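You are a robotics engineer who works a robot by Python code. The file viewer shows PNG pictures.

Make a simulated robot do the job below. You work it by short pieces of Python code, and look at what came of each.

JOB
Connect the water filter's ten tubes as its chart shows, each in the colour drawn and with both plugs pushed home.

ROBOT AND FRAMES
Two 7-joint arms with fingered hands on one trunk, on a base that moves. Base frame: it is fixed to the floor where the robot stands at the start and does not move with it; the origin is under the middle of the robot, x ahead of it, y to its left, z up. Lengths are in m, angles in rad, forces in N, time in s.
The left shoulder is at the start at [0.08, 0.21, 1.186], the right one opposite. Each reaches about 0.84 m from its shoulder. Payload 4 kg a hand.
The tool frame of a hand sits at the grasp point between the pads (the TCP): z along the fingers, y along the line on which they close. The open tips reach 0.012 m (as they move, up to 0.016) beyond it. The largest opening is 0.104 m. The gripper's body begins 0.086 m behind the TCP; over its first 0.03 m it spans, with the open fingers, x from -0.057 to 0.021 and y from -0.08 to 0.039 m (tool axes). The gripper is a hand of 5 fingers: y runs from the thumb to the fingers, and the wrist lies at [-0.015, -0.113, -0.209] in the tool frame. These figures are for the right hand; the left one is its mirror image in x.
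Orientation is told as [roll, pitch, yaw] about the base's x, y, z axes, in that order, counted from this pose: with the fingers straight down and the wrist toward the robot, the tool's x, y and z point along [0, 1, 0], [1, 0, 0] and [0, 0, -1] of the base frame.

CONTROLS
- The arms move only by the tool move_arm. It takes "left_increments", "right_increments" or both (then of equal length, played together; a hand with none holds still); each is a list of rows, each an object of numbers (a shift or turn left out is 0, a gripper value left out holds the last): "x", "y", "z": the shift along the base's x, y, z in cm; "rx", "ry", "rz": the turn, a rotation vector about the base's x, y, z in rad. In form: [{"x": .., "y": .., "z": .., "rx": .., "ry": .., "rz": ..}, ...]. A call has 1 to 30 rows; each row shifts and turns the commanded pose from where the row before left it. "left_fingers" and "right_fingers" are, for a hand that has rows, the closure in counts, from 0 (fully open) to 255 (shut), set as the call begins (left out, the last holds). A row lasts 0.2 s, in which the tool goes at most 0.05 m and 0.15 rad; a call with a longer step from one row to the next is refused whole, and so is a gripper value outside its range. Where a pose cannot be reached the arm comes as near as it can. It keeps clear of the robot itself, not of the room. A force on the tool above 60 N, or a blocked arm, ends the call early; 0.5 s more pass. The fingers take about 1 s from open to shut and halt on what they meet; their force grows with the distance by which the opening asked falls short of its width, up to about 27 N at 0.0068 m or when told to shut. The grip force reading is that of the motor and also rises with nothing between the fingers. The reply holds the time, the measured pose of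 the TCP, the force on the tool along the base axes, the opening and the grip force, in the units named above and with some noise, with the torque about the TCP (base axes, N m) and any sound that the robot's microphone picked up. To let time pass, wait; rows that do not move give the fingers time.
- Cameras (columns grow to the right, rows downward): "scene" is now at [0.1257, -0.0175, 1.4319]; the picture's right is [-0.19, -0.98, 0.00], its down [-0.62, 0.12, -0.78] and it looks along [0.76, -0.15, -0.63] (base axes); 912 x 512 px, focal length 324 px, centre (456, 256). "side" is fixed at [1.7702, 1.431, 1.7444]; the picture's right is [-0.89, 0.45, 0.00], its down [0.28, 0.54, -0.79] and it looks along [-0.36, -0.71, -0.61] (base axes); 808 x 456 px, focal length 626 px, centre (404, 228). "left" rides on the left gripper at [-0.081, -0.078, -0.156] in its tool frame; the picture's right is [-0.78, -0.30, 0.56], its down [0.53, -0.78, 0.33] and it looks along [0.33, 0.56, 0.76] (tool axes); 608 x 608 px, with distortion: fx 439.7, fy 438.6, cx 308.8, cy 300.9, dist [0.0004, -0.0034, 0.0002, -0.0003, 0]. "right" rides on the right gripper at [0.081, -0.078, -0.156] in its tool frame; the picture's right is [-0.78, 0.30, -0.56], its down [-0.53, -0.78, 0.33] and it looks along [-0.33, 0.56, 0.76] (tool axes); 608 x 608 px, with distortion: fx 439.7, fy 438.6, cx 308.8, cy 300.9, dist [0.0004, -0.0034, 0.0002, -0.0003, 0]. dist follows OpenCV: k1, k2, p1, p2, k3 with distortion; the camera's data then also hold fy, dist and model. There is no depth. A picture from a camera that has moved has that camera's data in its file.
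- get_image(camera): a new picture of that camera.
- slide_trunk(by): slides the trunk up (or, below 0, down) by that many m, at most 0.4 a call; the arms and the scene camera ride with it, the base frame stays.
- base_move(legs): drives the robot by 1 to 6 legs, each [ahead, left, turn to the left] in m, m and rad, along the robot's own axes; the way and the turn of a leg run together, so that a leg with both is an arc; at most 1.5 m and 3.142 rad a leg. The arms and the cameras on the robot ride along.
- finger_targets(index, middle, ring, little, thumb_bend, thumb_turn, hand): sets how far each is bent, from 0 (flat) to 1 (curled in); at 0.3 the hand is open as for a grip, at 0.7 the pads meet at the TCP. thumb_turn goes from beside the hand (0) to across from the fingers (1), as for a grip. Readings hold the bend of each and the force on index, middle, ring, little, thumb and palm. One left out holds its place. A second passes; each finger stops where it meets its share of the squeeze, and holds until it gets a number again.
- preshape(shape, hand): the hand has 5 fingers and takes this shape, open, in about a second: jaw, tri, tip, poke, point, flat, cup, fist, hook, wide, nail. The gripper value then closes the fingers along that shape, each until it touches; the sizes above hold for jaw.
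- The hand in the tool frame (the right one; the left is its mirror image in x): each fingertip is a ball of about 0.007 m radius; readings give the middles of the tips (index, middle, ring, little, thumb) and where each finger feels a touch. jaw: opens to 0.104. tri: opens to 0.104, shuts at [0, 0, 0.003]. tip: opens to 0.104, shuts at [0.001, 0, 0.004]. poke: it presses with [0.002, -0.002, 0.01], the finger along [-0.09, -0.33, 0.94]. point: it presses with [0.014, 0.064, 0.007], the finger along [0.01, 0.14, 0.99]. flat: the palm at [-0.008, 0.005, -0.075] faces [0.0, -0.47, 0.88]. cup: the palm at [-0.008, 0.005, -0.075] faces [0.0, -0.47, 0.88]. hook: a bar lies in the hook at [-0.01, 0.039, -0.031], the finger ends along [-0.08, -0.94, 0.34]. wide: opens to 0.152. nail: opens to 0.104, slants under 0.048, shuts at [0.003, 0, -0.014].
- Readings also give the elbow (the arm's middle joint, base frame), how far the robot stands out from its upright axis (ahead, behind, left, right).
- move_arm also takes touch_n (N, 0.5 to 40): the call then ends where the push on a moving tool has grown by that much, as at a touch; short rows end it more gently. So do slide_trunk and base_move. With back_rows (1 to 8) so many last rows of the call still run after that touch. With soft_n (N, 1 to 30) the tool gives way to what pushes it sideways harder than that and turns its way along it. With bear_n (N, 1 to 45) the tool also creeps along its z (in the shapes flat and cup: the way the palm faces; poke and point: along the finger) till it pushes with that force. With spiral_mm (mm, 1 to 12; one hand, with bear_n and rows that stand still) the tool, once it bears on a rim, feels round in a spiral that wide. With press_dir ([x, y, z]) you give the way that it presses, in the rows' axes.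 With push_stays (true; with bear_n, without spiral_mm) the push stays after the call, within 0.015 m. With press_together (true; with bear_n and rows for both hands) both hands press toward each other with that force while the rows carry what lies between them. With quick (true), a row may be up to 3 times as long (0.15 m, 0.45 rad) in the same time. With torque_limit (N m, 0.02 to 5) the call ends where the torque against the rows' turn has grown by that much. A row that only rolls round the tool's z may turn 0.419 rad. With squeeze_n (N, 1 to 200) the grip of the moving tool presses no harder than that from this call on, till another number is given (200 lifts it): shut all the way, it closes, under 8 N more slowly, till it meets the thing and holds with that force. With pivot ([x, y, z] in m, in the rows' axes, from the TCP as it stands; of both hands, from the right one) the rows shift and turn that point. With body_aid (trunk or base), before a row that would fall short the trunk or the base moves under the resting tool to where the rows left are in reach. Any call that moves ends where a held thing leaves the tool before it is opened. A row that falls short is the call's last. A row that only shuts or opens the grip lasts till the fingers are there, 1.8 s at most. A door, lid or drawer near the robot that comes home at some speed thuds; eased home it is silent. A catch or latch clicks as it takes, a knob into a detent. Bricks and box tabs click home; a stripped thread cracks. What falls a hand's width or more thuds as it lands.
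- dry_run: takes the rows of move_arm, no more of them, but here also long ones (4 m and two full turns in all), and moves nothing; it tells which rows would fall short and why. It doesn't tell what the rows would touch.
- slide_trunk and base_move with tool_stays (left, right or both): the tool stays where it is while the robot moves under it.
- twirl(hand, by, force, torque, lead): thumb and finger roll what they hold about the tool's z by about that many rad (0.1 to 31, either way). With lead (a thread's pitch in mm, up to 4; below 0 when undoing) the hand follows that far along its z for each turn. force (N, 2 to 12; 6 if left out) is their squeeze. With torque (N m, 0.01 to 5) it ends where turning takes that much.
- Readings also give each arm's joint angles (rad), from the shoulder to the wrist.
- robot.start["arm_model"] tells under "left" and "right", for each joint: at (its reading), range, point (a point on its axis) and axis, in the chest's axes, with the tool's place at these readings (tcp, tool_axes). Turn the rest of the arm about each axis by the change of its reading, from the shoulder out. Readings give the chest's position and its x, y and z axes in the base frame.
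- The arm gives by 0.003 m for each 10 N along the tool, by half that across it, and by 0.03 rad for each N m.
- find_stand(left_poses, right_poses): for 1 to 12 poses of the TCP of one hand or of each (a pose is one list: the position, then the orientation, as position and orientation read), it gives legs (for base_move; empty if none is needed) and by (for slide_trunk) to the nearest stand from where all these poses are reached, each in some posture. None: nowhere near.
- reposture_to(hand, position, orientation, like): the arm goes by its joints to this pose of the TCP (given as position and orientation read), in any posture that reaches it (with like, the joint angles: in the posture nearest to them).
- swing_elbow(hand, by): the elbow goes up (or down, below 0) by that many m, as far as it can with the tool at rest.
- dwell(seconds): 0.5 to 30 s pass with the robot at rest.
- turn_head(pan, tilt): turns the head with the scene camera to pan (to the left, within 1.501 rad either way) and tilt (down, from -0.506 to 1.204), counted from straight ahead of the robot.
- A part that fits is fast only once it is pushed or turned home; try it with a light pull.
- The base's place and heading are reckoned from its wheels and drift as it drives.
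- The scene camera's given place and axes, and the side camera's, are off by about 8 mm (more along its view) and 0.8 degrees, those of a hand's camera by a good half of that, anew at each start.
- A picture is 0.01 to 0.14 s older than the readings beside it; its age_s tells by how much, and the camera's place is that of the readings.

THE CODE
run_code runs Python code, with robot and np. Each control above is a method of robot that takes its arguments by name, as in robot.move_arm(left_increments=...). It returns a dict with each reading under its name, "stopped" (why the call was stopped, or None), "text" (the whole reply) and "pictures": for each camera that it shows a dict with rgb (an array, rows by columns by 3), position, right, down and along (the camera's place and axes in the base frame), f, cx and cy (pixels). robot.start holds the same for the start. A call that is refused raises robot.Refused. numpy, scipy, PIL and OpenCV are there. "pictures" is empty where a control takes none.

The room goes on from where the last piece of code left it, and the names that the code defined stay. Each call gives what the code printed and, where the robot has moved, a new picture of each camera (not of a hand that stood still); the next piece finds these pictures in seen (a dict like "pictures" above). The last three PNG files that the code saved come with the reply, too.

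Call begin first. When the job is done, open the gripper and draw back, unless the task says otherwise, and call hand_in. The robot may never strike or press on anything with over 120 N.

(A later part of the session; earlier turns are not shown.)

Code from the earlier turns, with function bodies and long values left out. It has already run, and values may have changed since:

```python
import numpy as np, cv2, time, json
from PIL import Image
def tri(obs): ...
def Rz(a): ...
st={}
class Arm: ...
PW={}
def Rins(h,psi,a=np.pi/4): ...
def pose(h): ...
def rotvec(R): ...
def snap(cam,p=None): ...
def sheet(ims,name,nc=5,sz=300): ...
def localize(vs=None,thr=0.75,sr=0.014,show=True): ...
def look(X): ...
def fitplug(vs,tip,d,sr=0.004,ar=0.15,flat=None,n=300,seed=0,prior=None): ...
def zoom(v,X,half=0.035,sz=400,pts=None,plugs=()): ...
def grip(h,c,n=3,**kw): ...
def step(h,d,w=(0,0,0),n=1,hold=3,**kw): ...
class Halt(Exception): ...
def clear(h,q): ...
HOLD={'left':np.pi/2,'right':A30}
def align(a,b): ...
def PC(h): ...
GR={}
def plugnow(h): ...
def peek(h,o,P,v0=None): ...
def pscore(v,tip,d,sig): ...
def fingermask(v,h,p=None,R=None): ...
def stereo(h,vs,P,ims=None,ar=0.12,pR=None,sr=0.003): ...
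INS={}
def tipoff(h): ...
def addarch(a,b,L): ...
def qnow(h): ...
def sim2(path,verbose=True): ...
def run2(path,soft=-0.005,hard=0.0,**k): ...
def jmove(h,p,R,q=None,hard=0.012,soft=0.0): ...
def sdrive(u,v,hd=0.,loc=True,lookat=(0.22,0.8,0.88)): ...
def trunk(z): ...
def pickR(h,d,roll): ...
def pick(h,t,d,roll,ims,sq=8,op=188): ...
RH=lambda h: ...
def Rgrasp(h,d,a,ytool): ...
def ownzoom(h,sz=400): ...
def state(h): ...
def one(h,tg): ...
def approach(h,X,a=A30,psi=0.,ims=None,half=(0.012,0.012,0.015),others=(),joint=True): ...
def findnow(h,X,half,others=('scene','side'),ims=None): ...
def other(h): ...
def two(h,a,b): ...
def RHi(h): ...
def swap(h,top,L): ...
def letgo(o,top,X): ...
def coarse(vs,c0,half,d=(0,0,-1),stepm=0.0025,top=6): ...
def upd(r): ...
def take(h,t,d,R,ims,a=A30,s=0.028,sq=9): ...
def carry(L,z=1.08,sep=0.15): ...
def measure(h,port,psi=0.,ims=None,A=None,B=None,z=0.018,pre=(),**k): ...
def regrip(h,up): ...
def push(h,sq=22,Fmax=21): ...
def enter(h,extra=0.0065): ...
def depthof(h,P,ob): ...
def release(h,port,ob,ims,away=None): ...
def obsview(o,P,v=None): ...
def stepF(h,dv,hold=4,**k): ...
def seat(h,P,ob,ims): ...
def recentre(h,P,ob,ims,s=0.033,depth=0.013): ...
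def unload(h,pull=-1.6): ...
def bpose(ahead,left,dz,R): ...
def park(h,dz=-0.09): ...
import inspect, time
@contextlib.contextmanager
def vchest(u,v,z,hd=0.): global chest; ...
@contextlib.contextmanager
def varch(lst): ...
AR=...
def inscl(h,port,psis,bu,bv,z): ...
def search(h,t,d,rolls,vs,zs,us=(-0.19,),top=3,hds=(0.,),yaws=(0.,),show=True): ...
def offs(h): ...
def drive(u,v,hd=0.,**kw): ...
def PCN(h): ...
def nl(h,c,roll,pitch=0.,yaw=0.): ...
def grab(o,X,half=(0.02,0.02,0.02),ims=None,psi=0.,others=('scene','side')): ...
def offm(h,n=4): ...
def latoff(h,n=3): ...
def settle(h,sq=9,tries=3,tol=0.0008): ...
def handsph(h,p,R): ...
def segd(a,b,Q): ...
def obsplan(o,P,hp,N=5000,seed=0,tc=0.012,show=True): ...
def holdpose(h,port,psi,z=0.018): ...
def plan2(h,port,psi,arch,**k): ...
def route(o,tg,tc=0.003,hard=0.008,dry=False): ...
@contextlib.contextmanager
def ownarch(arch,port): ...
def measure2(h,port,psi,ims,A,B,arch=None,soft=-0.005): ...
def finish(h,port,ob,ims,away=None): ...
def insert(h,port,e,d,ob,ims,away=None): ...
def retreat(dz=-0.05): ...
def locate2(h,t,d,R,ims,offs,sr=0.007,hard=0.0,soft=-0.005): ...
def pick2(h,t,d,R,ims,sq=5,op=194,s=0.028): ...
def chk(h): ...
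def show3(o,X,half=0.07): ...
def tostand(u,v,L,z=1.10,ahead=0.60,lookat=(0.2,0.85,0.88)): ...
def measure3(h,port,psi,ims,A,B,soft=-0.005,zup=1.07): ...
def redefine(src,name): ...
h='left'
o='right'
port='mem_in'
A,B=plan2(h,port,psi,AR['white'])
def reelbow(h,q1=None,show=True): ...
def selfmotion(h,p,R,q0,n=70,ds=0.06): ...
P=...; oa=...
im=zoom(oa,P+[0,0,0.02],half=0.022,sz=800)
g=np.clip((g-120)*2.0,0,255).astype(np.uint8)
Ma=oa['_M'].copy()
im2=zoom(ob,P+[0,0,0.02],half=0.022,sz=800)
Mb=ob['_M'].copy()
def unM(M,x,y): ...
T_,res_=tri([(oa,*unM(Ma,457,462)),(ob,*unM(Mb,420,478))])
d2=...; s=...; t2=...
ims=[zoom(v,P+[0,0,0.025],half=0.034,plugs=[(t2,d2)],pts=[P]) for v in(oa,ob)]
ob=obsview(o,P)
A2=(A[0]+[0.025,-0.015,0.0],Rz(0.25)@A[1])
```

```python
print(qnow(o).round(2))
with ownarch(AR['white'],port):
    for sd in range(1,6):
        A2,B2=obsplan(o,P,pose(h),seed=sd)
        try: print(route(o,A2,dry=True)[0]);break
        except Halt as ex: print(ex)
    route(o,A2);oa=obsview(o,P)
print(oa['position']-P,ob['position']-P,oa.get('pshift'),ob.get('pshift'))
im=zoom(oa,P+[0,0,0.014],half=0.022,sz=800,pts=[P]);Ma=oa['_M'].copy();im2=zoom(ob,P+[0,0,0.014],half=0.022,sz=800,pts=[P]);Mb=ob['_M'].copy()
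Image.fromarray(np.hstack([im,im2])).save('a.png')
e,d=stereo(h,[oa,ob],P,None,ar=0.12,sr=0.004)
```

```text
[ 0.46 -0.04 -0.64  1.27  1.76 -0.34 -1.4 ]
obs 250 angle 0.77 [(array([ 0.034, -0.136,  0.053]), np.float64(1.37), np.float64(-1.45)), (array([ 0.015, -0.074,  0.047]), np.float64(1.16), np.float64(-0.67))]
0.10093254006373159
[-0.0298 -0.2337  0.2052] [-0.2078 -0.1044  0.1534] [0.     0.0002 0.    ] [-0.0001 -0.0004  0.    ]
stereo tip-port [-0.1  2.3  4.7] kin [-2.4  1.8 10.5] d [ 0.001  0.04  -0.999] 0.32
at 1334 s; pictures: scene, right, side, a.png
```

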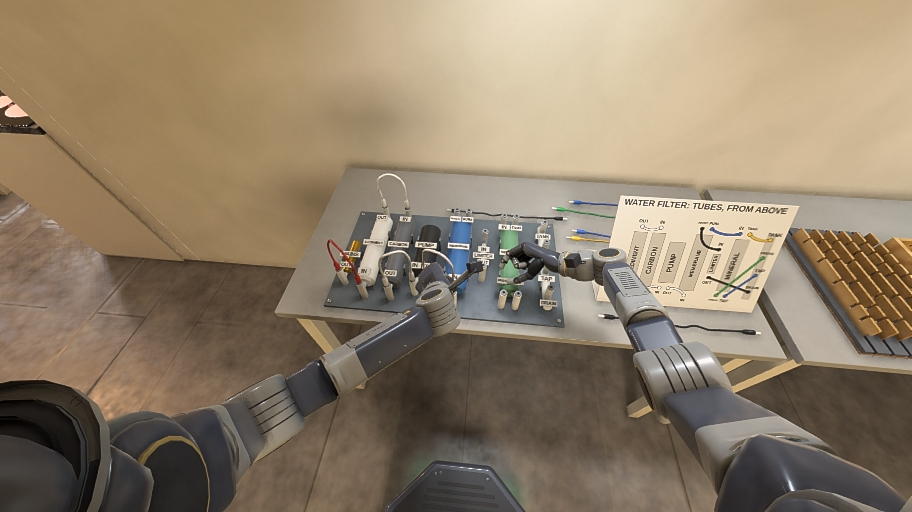

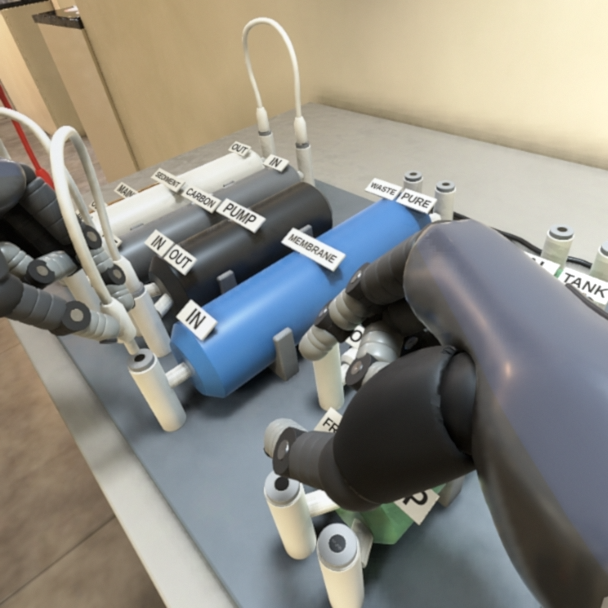

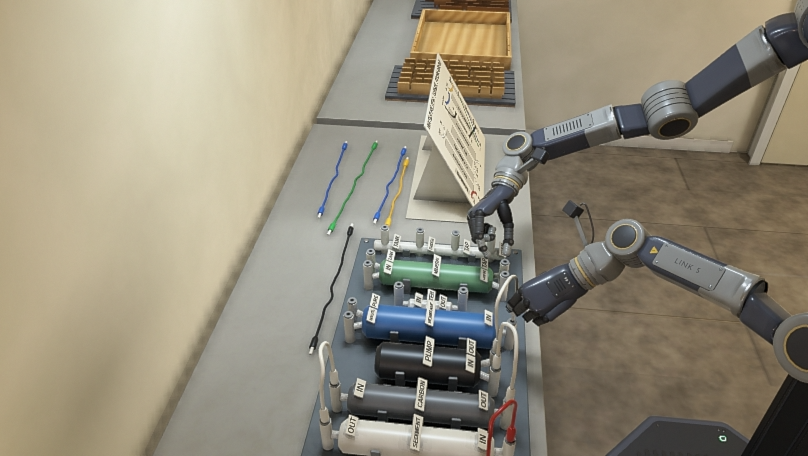

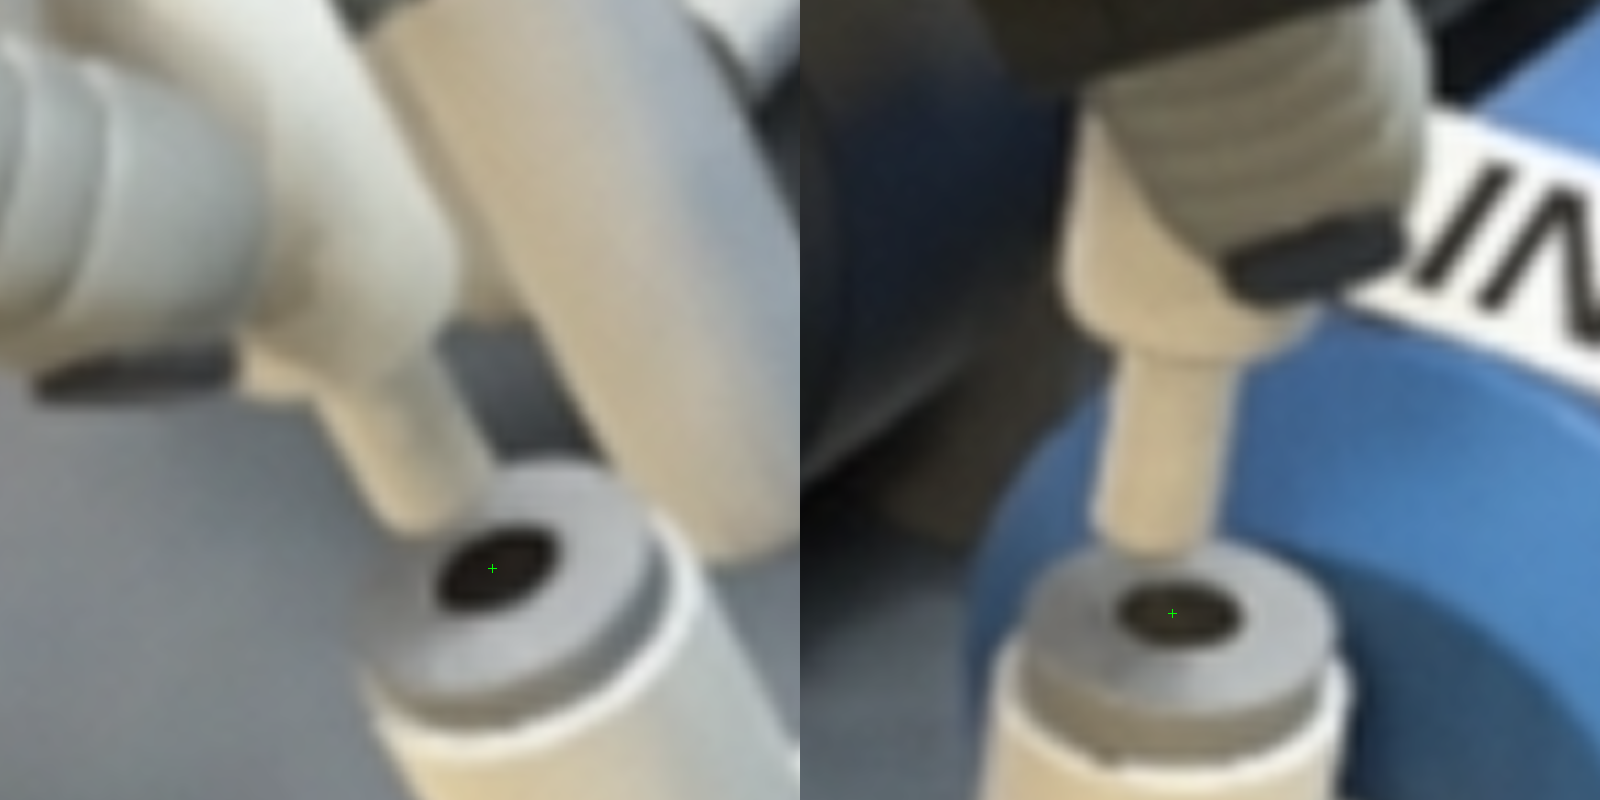

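```python
L_=[];T0=st['time_s']
for i in range(8):
    r=robot.get_image(camera='left');L_.append(r['left_position'] if 'left_position' in r else None)
print(L_)
L_=[]
for i in range(8):
    upd(robot.dwell(seconds=0.5));L_.append(pose(h)[0])
print((np.array(L_)*1000).round(1),np.std(L_,0)*1000,st['time_s']-T0)
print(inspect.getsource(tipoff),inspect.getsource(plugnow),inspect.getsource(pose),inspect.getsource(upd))
```

```text
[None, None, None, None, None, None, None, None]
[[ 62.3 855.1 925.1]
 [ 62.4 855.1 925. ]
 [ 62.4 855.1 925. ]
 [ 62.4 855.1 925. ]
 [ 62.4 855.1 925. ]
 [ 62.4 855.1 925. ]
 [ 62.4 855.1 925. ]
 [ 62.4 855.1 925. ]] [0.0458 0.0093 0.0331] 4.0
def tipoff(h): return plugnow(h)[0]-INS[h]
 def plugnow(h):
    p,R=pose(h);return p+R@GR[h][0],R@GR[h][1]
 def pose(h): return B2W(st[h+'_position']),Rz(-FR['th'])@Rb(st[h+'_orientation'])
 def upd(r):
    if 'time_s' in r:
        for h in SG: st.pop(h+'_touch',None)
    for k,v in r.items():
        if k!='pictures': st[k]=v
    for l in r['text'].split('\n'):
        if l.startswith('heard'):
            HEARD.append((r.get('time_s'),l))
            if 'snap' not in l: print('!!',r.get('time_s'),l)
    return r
at 1338 s; pictures: scene, side
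```

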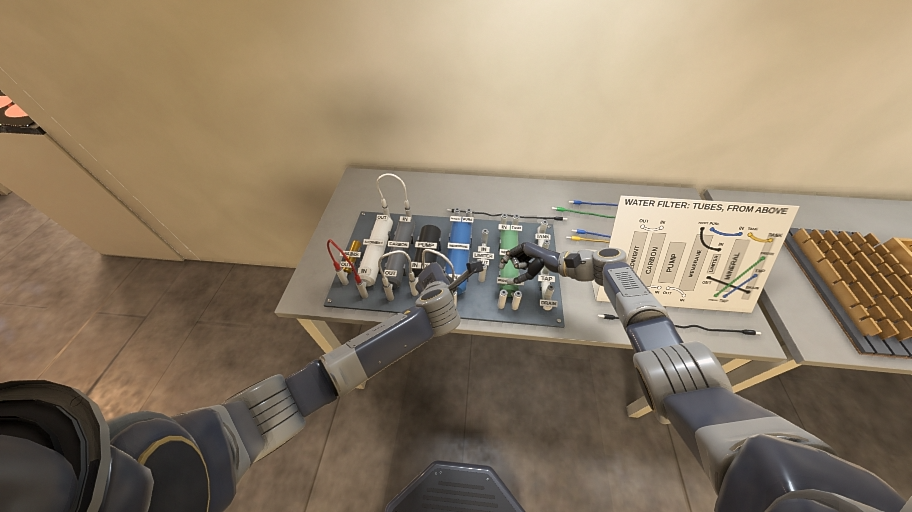

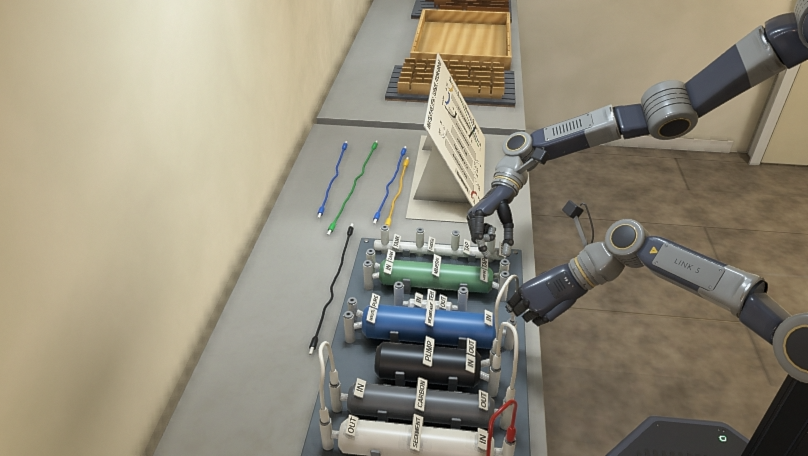

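```python
def seetip(h,v0,t,d):
    v=snap(v0['cam']);v['position']=v['position']-v0.get('pshift',0);v['mask']=fingermask(v,h)
    w=t-v['position'];w/=np.linalg.norm(w);n=np.cross(w,[0,0,1.]);n/=np.linalg.norm(n);m=np.cross(n,w)
    ppm=v['f']/np.linalg.norm(t-v['position'])/1000;sig=round(max(0.6,0.5*ppm),1)
    f=lambda y:-pscore(v,t+(y[0]*n+y[1]*m)*0.001,d,sig)+0.001*(y@y)
    y=min([np.array([a,b]) for a in np.arange(-3,3.1,.25) for b in np.arange(-3,3.1,.5)],key=f);return y,n,m,v
t0=P+e;p0=plugnow(h)[0];cmd=np.zeros(3)
for dz in(1.5,1.5,1.5,-1.5,-1.5,-1.5,1.5,-1.5):
    step(h,(0,0,dz*0.001),hold=3);cmd[2]+=dz*0.001
    y,n,m,v=seetip(h,oa,t0+cmd,d);rd=(plugnow(h)[0]-p0-cmd)*1000
    print('seen-cmd',y.round(2),' read-cmd',np.round([rd@n,rd@m],2),rd.round(1))
```

```text
seen-cmd [0. 1.]  read-cmd [-0.91 -0.09] [-0.8  1.2 -1. ]
seen-cmd [0.  0.5]  read-cmd [ 1.5  -1.01] [ 1.5 -0.1 -1.4]
seen-cmd [-1.   0.5]  read-cmd [-0.81 -0.08] [-0.7  0.6 -0.5]
seen-cmd [-0.75  0.5 ]  read-cmd [-1.85 -1.09] [-1.9  0.1 -1.3]
seen-cmd [-0.5 -0.5]  read-cmd [ 0.89 -0.73] [ 0.8 -0.5 -0.6]
seen-cmd [-0.75  0.5 ]  read-cmd [-1.39 -0.59] [-1.3  0.6 -1.1]
seen-cmd [-0.75  1.  ]  read-cmd [-1.91  0.95] [-1.8  1.2  0.4]
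seen-cmd [-0.75  1.5 ]  read-cmd [0.42 0.42] [ 0.5  0.8 -0.2]
at 1345 s; pictures: scene, side
```

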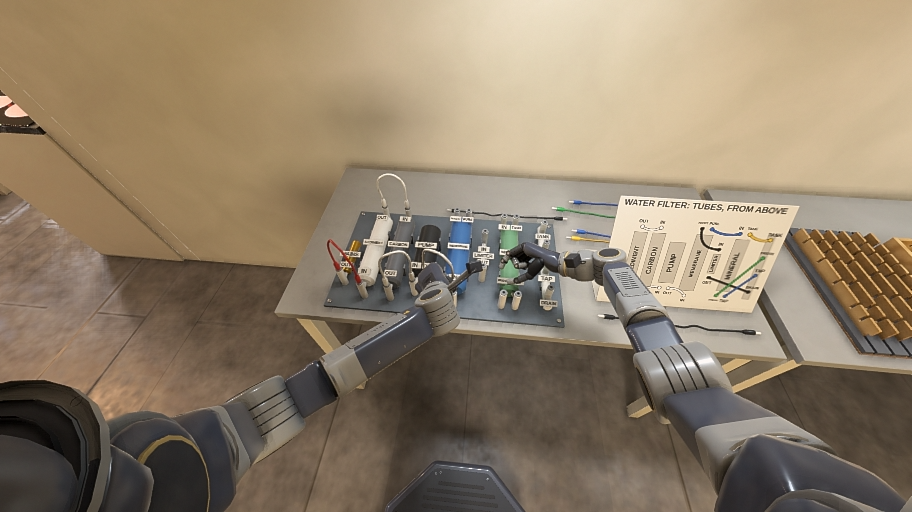

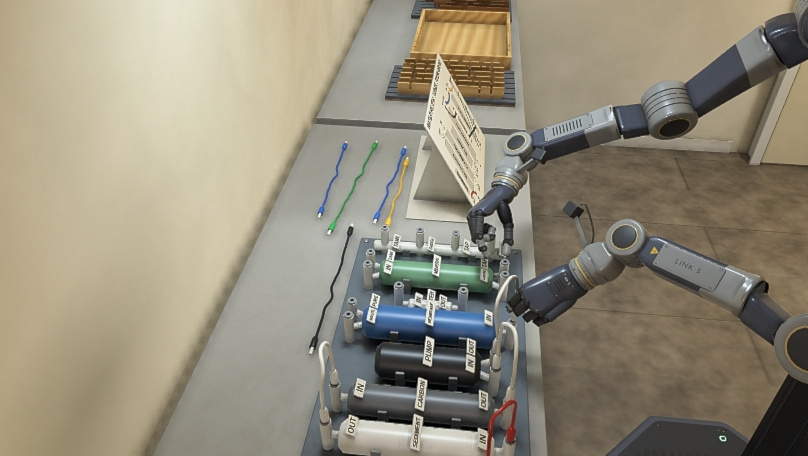

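```python
CM={}
def cstep(h,dv,**k):
    CM[h]=CM[h]+np.array(dv);return stepF(h,dv,**k)
def aim(h,P,e,d,z=0.006):
    p,R=pose(h);c=p+R@PC(h);tip=c+0.028*d;GR[h]=(R.T@(tip-p),R.T@d)
    Rv=align(d,(0,0,-1)) if np.arccos(-d[2])>0.03 else np.eye(3)
    step(h,np.array([0,0,z])-e-(Rv-np.eye(3))@(tip-p),rotvec(Rv),n=4,hold=3);CM[h]=np.array([0,0,z]);INS[h]=plugnow(h)[0]-CM[h]
def enter(h,extra=0.0075):
    log=[];on=None;acc=[plugnow(h)[0]-CM[h]]
    for i in range(22):
        if CM[h][2]<(-0.013 if on is None else on-extra-0.003): break
        F,s_=cstep(h,(0,0,-0.0015));z=CM[h][2];log.append((round(z*1000,1),round(float(F[2]),1)))
        if F[2]<0.7 and on is None: acc.append(plugnow(h)[0]-CM[h])
        if on is None and F[2]>1.3: on=z+F[2]/1700
        if on is not None and on>-0.0011 and F[2]>2.4: print(' enter',log,'rim at %.1f'%(on*1000));INS[h]=np.mean(acc,0);return False
        if F[2]>6.2: break
    INS[h]=np.mean(acc,0);print(' enter',log,'onset',None if on is None else round(on*1000,1))
    return on is None or on-CM[h][2]>0.0055
def finish(h,port,ob,ims,away=None):
    P=PW[port];d=np.array([0,0,-1.])
    for i in range(3):
        y,n,m,v=seetip(h,ob,P+CM[h],d);print(' check side/up',y.round(2));im=zoom(v,P+[0,0,0.018],half=0.03,plugs=[(P+CM[h]+(y[0]*n+y[1]*m)*0.001,d)],pts=[P])
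        CM[h]=CM[h]+y[0]*n*0.001*0.85
        if np.linalg.norm(CM[h][:2])>0.0004: cstep(h,np.r_[-CM[h][:2],0],hold=3)
        if abs(y[0])<1.1: break
        if i==2: ims.append(im);raise Halt('check disagrees')
    ims.append(im)
    if not enter(h):
        ims.append(peek(h,other(h),P,ob));cstep(h,(0,0,0.006-CM[h][2]));raise Halt('on the rim')
    if not seat(h,P,ob,ims): raise Halt('no snap')
    release(h,port,ob,ims,away)
redefine(inspect.getsource(settle).replace("fine(h,p+R@lt*e*0.85,R,tol=0.0004,ds=0.004,n=3);print('  moved',((pose(h)[0]-p)@(R@lt)*1000).round(1))","step(h,R@lt*e*0.85,hold=5)"),'settle')
ims=[]
try: insert(h,port,e+[-0.0006,0,0.0005],d,oa,ims)
finally: sheet(ims,'a.png',4,400)
addarch(*AR['white'])
```

```text
check side/up [ 0.  -0.5]
 enter [(np.float64(4.5), -0.0), (np.float64(3.0), -0.1), (np.float64(1.5), 0.1), (np.float64(0.0), -0.1), (np.float64(-1.5), 0.0), (np.float64(-3.0), -0.1), (np.float64(-4.5), 0.4), (np.float64(-6.0), 2.2), (np.float64(-7.5), 3.1), (np.float64(-9.0), 4.4), (np.float64(-10.5), 3.4), (np.float64(-12.0), 4.4), (np.float64(-13.5), 5.9), (np.float64(-15.0), 8.0)] onset -4.7
 recentre [0.1]
 grip 23.2 [[-0.0016, 0.0056, 0.0046], [0.0003, -0.0072, 0.0039]]
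 push [([0, -1, -7], [2, 2, 3], 24), ([1, 0, -8], [0, 1, 7], 24), ([2, 0, -8], [0, 1, 9], 23), ([1, 0, -9], [-1, 1, 12], 24), ([3, -1, -9], [0, 2, 14], 25), ([0, -1, -13], [0, 1, 11], 24)] ['heard: snap']
 unload [8.1, 5.8, 4.5, 1.6]
at 1383 s; pictures: scene, left, side, a.png
```

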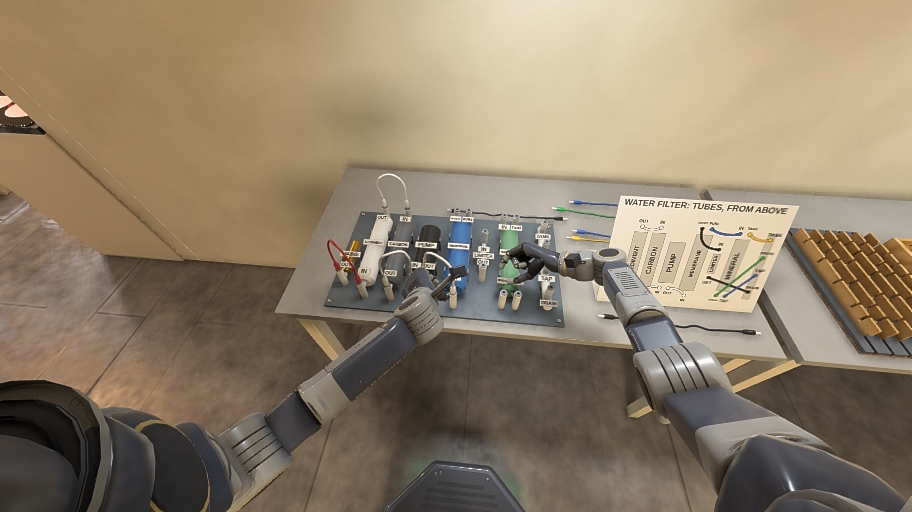

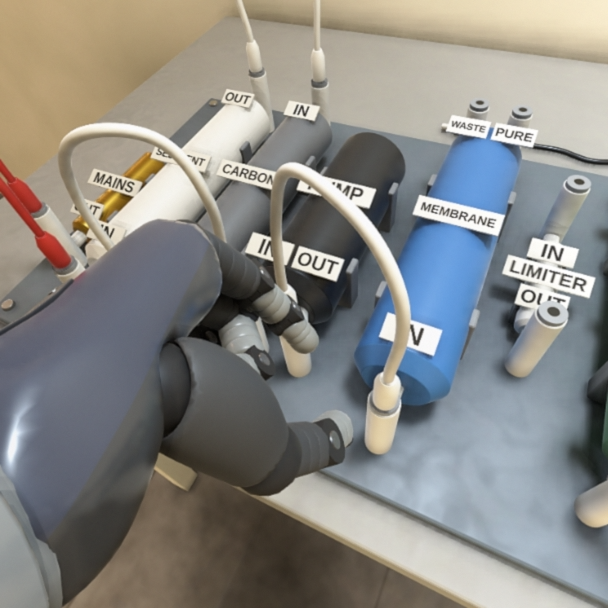

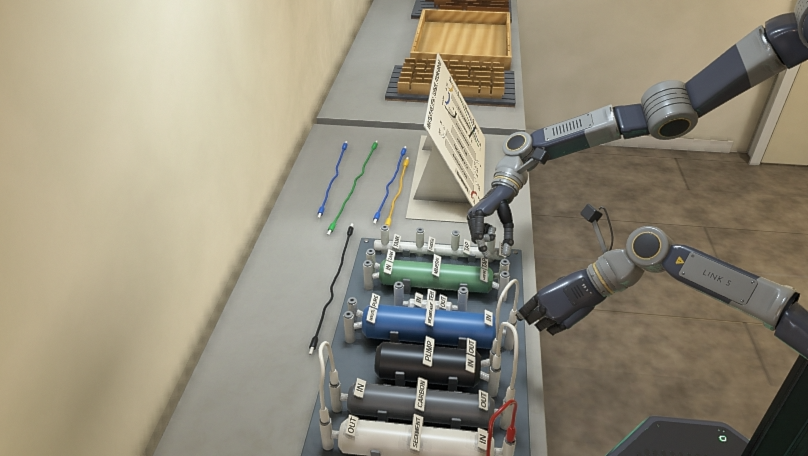

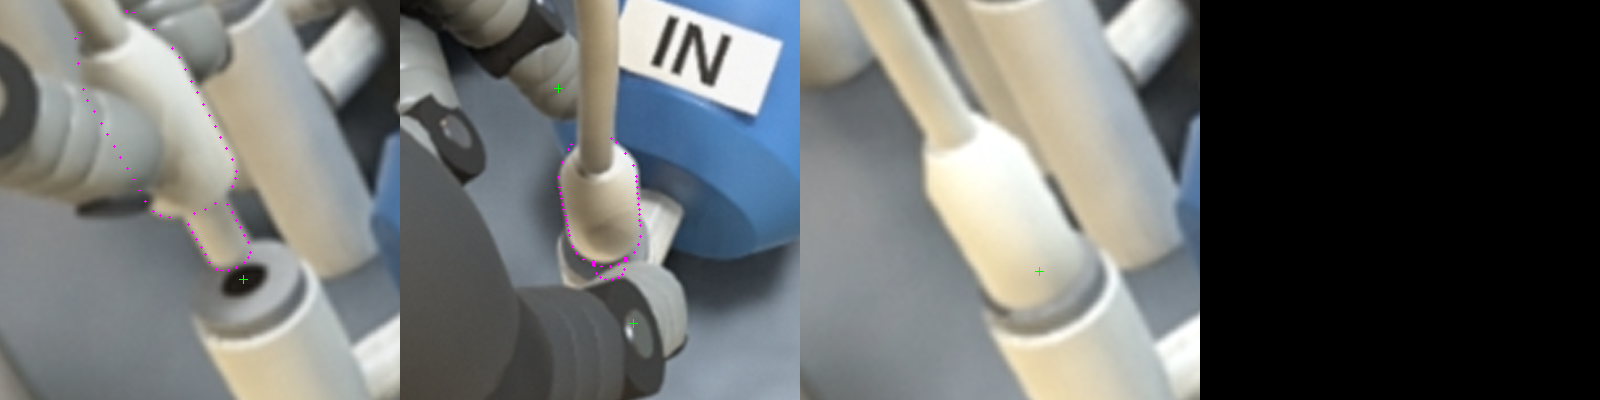

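```python
retreat(0.0)
with varch([AR[k] for k in('yellow','blueA','blackA','blueB')]):
    for u in(0.45,0.50,0.55):
        for v in(0.47,0.50,0.53):
            print((u,v),end=' ');search('left',(u,v+0.028),(0,1,0),(0,),(0.3,0.38,0.46),(1.24,1.3,1.36),top=1,us=(-0.15,))
print('yellow');search('left',(0.355,0.505),(0,1,0),(0.3,0.45),(0.4,0.5,0.56),(1.25,1.32),top=3,us=(-0.17,),yaws=(0,-0.2))
```

```text
posture differs left [ 1.651  1.758 -0.995  2.039  1.778 -1.018  0.616] [ 1.13  1.25 -0.51  2.03  1.32 -1.72  0.59]
posture differs right [ 1.625  1.707 -0.976  2.046  1.737 -1.058  0.63 ] [ 1.13  1.26 -0.51  2.04  1.31 -1.72  0.6 ]
(0.45, 0.47) left roll 0 yaw 0.0 base (-0.15, 0.38, 1.24, 0.0) [0.02  0.063 0.021 0.168 0.003] [ 0.42  0.92 -1.48  1.18  0.41 -0.98  0.98]
(0.45, 0.5) left roll 0 yaw 0.0 base (-0.15, 0.3, 1.3, 0.0) [0.02  0.038 0.037 0.168 0.025] [ 0.67  0.91 -1.66  1.06  0.51 -0.69  0.84]
(0.45, 0.53) left roll 0 yaw 0.0 base (-0.15, 0.46, 1.36, 0.0) [0.02  0.017 0.059 0.168 0.01 ] [ 0.17  0.83 -1.55  0.72  0.33 -0.65  1.16]
(0.5, 0.47) left roll 0 yaw 0.0 base (-0.15, 0.46, 1.24, 0.0) [0.02  0.084 0.046 0.119 0.019] [ 0.01  1.   -1.25  0.76  0.43 -0.91  0.94]
(0.5, 0.5) left roll 0 yaw 0.0 base (-0.15, 0.3, 1.3, 0.0) [0.02  0.064 0.048 0.119 0.025] [ 0.48  0.93 -1.47  0.79  0.64 -0.63  0.63]
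(0.5, 0.53) left roll 0 yaw 0.0 base (-0.15, 0.3, 1.3, 0.0) [0.02  0.05  0.07  0.119 0.005] [ 0.54  0.94 -1.47  0.78  0.7  -0.6   0.53]
(0.55, 0.47) left roll 0 yaw 0.0 base (-0.15, 0.38, 1.24, 0.0) [0.02  0.105 0.048 0.069 0.018] [ 0.08  1.05 -1.19  0.56  0.59 -0.76  0.66]
(0.55, 0.5) left roll 0 yaw 0.0 base (-0.15, 0.38, 1.24, 0.0) [0.02  0.091 0.071 0.068 0.007] [ 0.16  1.04 -1.21  0.61  0.62 -0.76  0.61]
(0.55, 0.53) left roll 0 yaw 0.0 base (-0.15, 0.3, 1.24, 0.0) [0.02  0.08  0.075 0.068 0.005] [ 0.4   1.03 -1.2   0.64  0.77 -0.71  0.32]
yellow
left roll 0.45 yaw -0.2 base (-0.17, 0.4, 1.32, 0.0) [ 0.016 -0.     0.023  0.258  0.098] [ 0.73  0.9  -1.93  1.13  1.14 -0.26  0.54]
left roll 0.45 yaw -0.2 base (-0.17, 0.5, 1.32, 0.0) [ 0.016 -0.     0.023  0.258  0.065] [ 0.43  0.83 -1.77  1.06  0.66 -0.34  1.05]
left roll 0.45 yaw -0.2 base (-0.17, 0.4, 1.25, 0.0) [ 0.016 -0.     0.023  0.258  0.037] [ 0.83  0.93 -1.81  1.36  0.99 -0.49  0.64]
at 1397 s; pictures: scene, right, left, side
```

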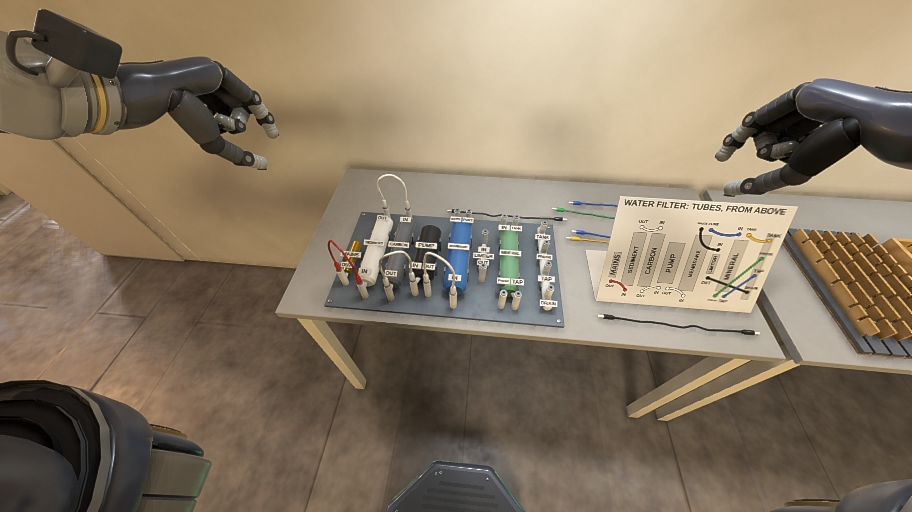

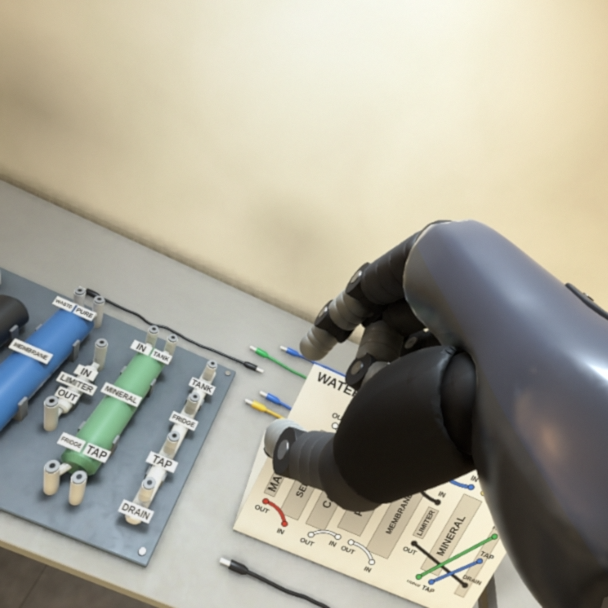

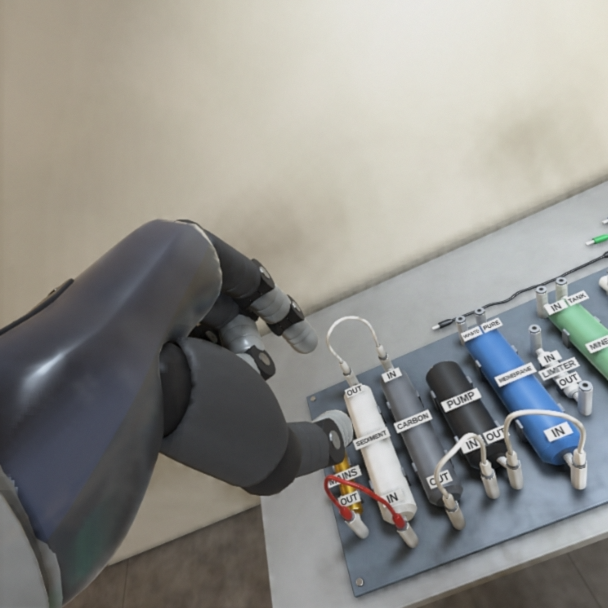

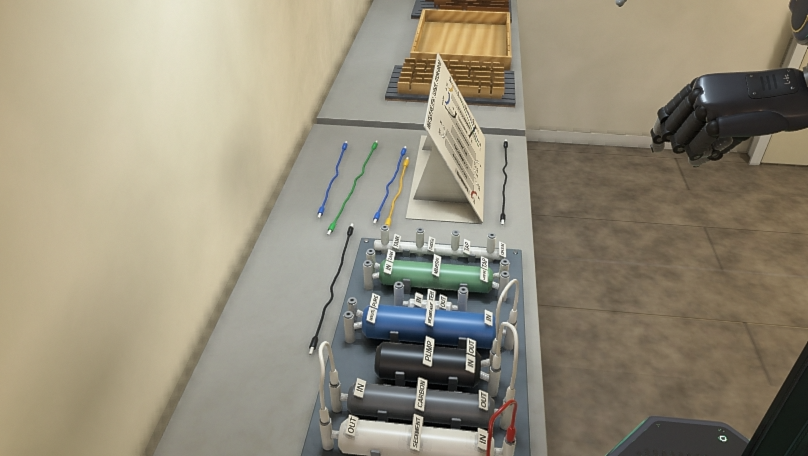

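```python
sdrive(-0.17,0.45,0,lookat=(0.25,0.7,0.88));trunk(1.32);localize()
h='left';dy=np.array([0.03,1,0]);dy/=np.linalg.norm(dy);R=Rz(-0.22)@pickR(h,dy,0.42)
jmove(h,np.array([0.385,0.51,0.97]),R);print(qnow(h).round(2),clear(h,qnow(h)).round(3))
G=np.array([0.355,0.505,0.806])-0.028*dy
w=sim2([one(h,(G+[0.015,0.025,0.09],R)),one(h,(G+[0.005,0.012,0.04],R)),one(h,(G-R@PC(h),R))])
ims=[];t,d=locate2(h,(0.355,0.505),dy,R,ims,((0.015,0.025,0.09),(0.005,0.012,0.04)),hard=0.004);print(clear(h,qnow(h)).round(3));sheet(ims,'a.png',2,400)
```

```text
loc 11 [-0.0012  0.0074 -0.0009] med px 0.09 out 0
base [-0.1692  0.4608 -0.0025] chest z 1.389
loc 11 [-0.0002 -0.      0.0003] med px 0.09 out 0
[ 0.73  0.98 -1.54  1.46  0.99 -0.78  0.62] [0.177 0.095 0.08  0.231 0.084]
ik 0.0000 arms 0.353 tab/filt/chart/wall/tubes [0.101 0.026 0.032 0.237 0.049] span 0.000
ik 0.0000 arms 0.380 tab/filt/chart/wall/tubes [0.051 0.008 0.021 0.249 0.055] span 0.000
ik 0.0000 arms 0.401 tab/filt/chart/wall/tubes [0.014 0.001 0.021 0.255 0.074] span 0.000
lying plug [0.3573 0.5089 0.8053] [0.0505 0.9983 0.0275] 0.35
[0.057 0.012 0.02  0.255 0.053]
at 1409 s; pictures: scene, right, left, side, a.png
```

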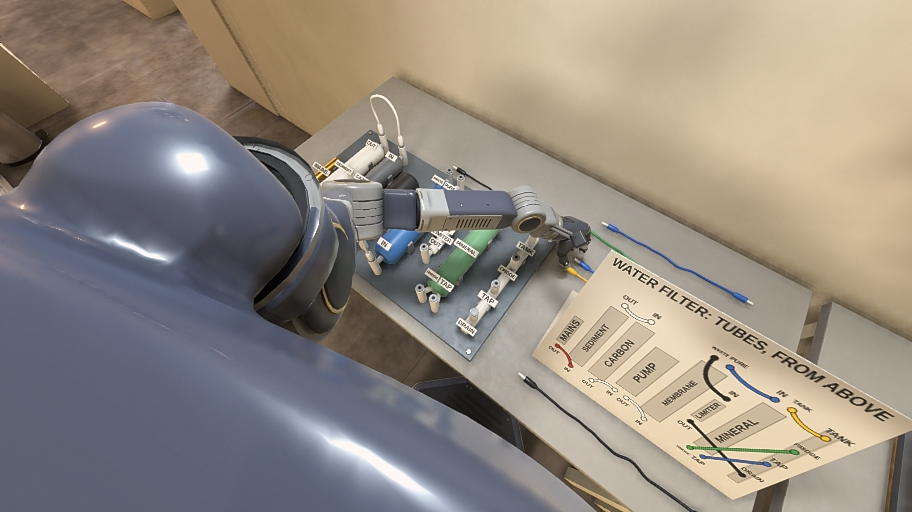

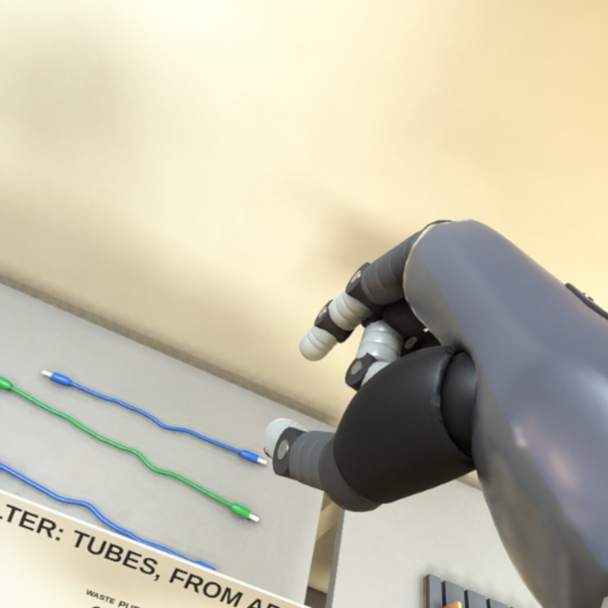

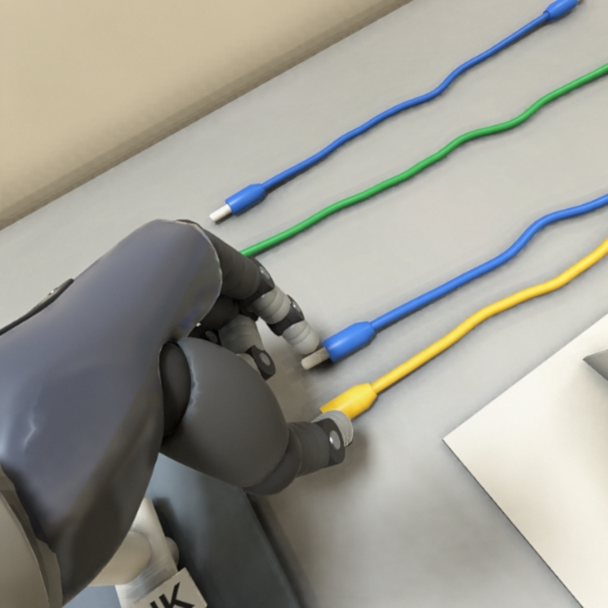

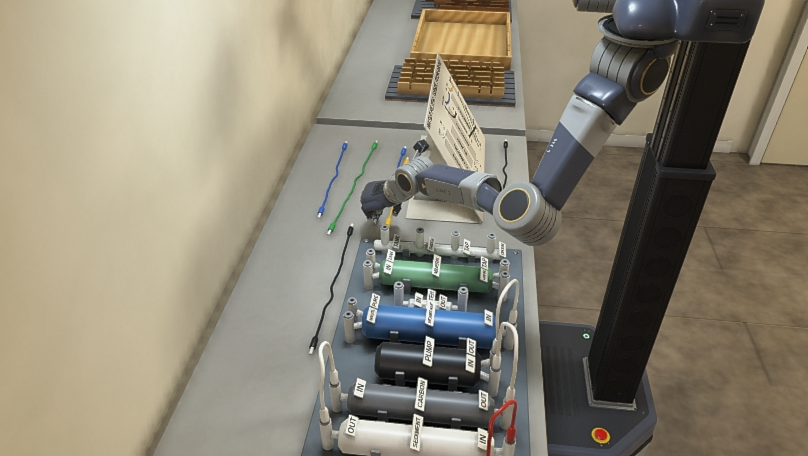

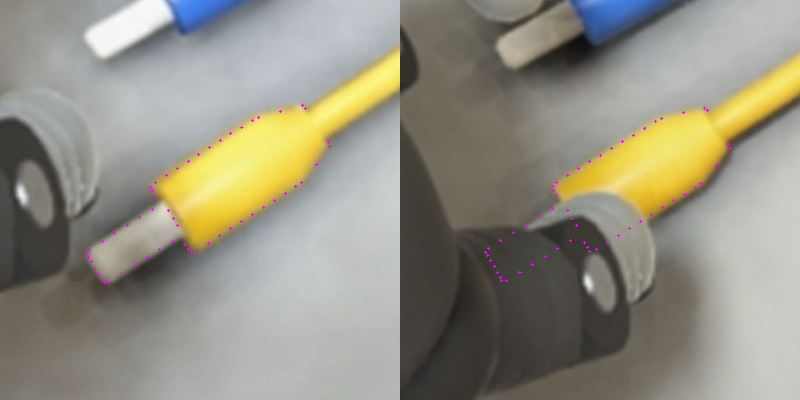

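```python
ims=[]
try: pick2(h,t,d,R,ims,op=200,s=0.030)
finally: sheet(ims,'a.png',2,400)
R2=Rz(-0.35)@Rins(h,0,0.25)
for x,Rk in(((0.385,0.485,0.842),R),((0.44,0.52,0.845),R2),((0.49,0.575,0.842),R2),((0.525,0.64,0.83),R2)):
    run2([one(h,(x,Rk))],ds=0.015,hard=0.0);state(h)
step(h,(0,0,-0.015),n=3);grip(h,185,n=3);HOLD[h]=None;step(h,(0,0.02,0.06),n=3);print(qnow(h).round(2))
```

```text
touch at [-1.5 -1.6  3.3] [0.7, 0.0, 0.1, 0.0, 0.9, 0.0] [[0.0043, 0.019, 0.0114], None, None, None, [0.0057, -0.0206, 0.0107]]
left 1422 gap 0.006 ff 4.2 6.1 touch [[-0.001, 0.0056, 0.0045], [0.0017, -0.0103, 0.007]]
left 1423 gap 0.0059 ff 4.5 4.3 touch [[-0.0005, 0.0048, 0.0051], [0.0009, -0.0076, 0.0053]]
[0.2 0.7 1.7]
left 1424 gap 0.0059 ff 4.5 4.3 touch [[-0.0008, 0.0054, 0.0047], [0.0013, -0.0086, 0.0045]]
left 1425 gap 0.0059 ff 4.4 4.2 touch [[-0.0013, 0.0054, 0.005], [0.0011, -0.0085, 0.005]]
left 1427 gap 0.0059 ff 4.4 4.2 touch [[-0.0015, 0.0054, 0.0051], [0.0011, -0.008, 0.0052]]
Traceback (most recent call last):
  File "code155", line 6, in <module>
    run2([one(h,(x,Rk))],ds=0.015,hard=0.0);state(h)
    ~~~~^^^^^^^^^^^^^^^^^^^^^^^^^^^^^^^^^^^
  File "code58", line 36, in run2
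    go(left=tl,right=tr,**k)
    ~~^^^^^^^^^^^^^^^^^^^^^^
  File "code25", line 5, in go
    r=_go(*a,**k)
  File "code10", line 31, in go
    if DRYBAD(d): raise RuntimeError('dry run: '+d['text'])
                  ^^^^^^^^^^^^^^^^^^^^^^^^^^^^^^^^^^^^^^^^^
RuntimeError: dry run: left hand would fall short: row 5, 6 (row 5: joint 4 at its end (1 is at the shoulder); short by 0.004 m and 0.0 rad; the last pose is in reach with the trunk moved by -0.15 m; with body_aid the robot looks for a place from which the rows are in reach)
left fingertips at the last pose, as now bent (base frame): [[1.482, 0.36, 0.826], [1.493, 0.386, 0.879], [1.506, 0.398, 0.883], [1.515, 0.406, 0.886], [1.469, 0.38, 0.827]]
at 1427 s; pictures: scene, left, side, a.png
```

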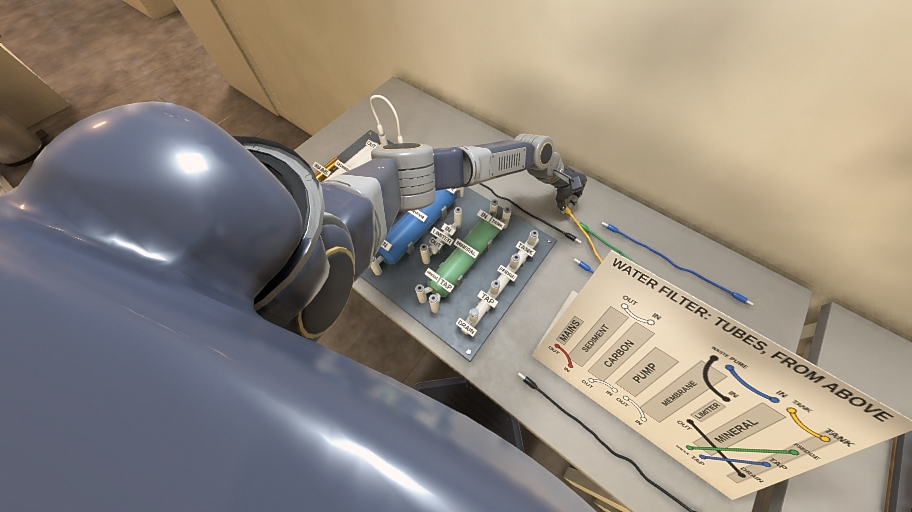

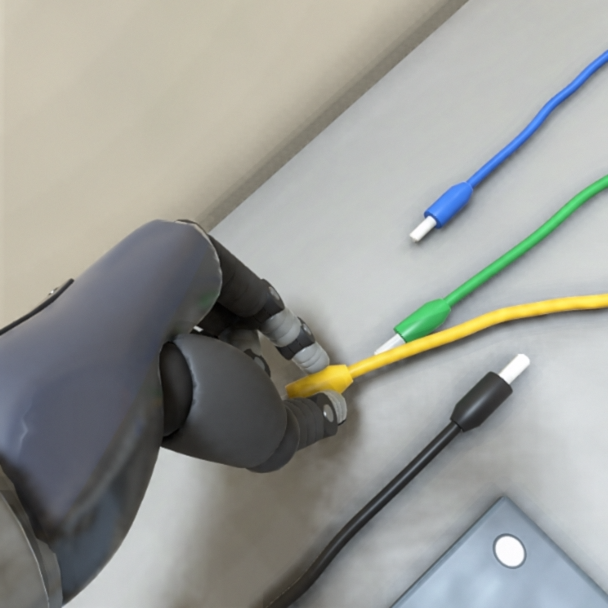

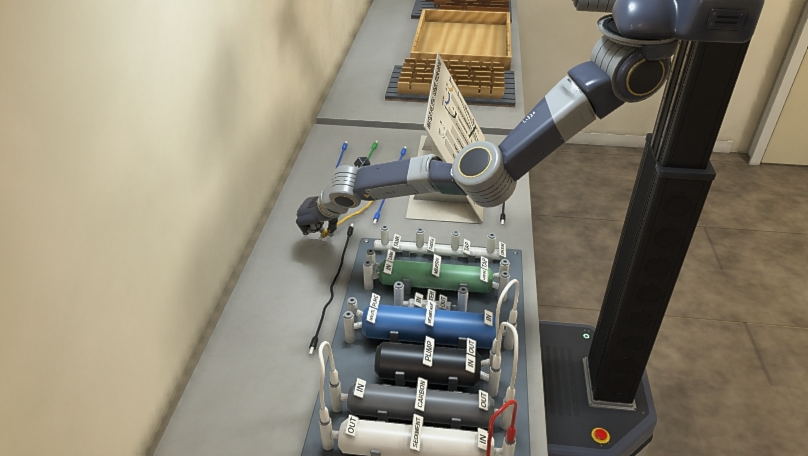

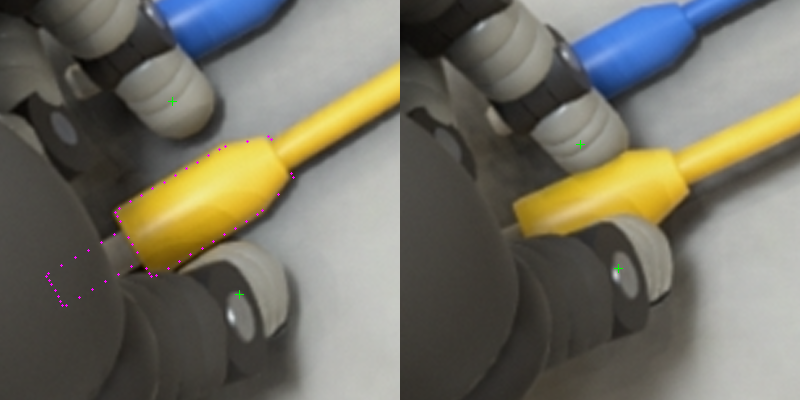

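```python
upd(robot.slide_trunk(by=-0.085,tool_stays='left'));print(clear(h,qnow(h)).round(3),qnow(h).round(2))
run2([one(h,((0.52,0.63,0.83),R2))],ds=0.015);state(h)
step(h,(0,0,-0.015),n=3);grip(h,185,n=3);HOLD[h]=None;step(h,(0,0.025,0.06),n=3);print(qnow(h).round(2),clear(h,qnow(h)).round(3))
drive(-0.17,0.52,0,tool_stays='left');look((0.25,0.75,0.88));localize()
d=np.array([0.36,0.933,0]);t=np.array([0.519,0.628,0.806])+0.029*d;R=pickR(h,d,0.)
upd(robot.preshape(shape='nail',hand=h));grip(h,194,n=3)
ims=[];t,d=locate2(h,t,d,R,ims,((0,0.035,0.10),(0,0.02,0.045)),sr=0.009);sheet(ims,'a.png',2,400);print(qnow(h).round(2),clear(h,qnow(h)).round(3))
```

```text
[0.052 0.052 0.138 0.123 0.073] [ 0.48  1.11 -1.48  0.85  1.43 -0.68 -0.01]
left 1430 gap 0.0057 ff 4.5 4.1 touch [[-0.0004, 0.0055, 0.0051], [0.0011, -0.0078, 0.0053]]
[ 0.51  1.18 -1.34  0.67  1.58 -0.84 -0.31] [0.084 0.086 0.211 0.093 0.08 ]
loc 11 [-0.0001 -0.0002 -0.0006] med px 0.13 out 0
lying plug [0.5335 0.6604 0.8044] [0.3683 0.9297 0.0054] 0.43
[ 0.37  1.19 -1.57  0.76  1.24 -0.65  0.09] [0.046 0.08  0.183 0.095 0.083]
at 1444 s; pictures: scene, right, left, side, a.png
```

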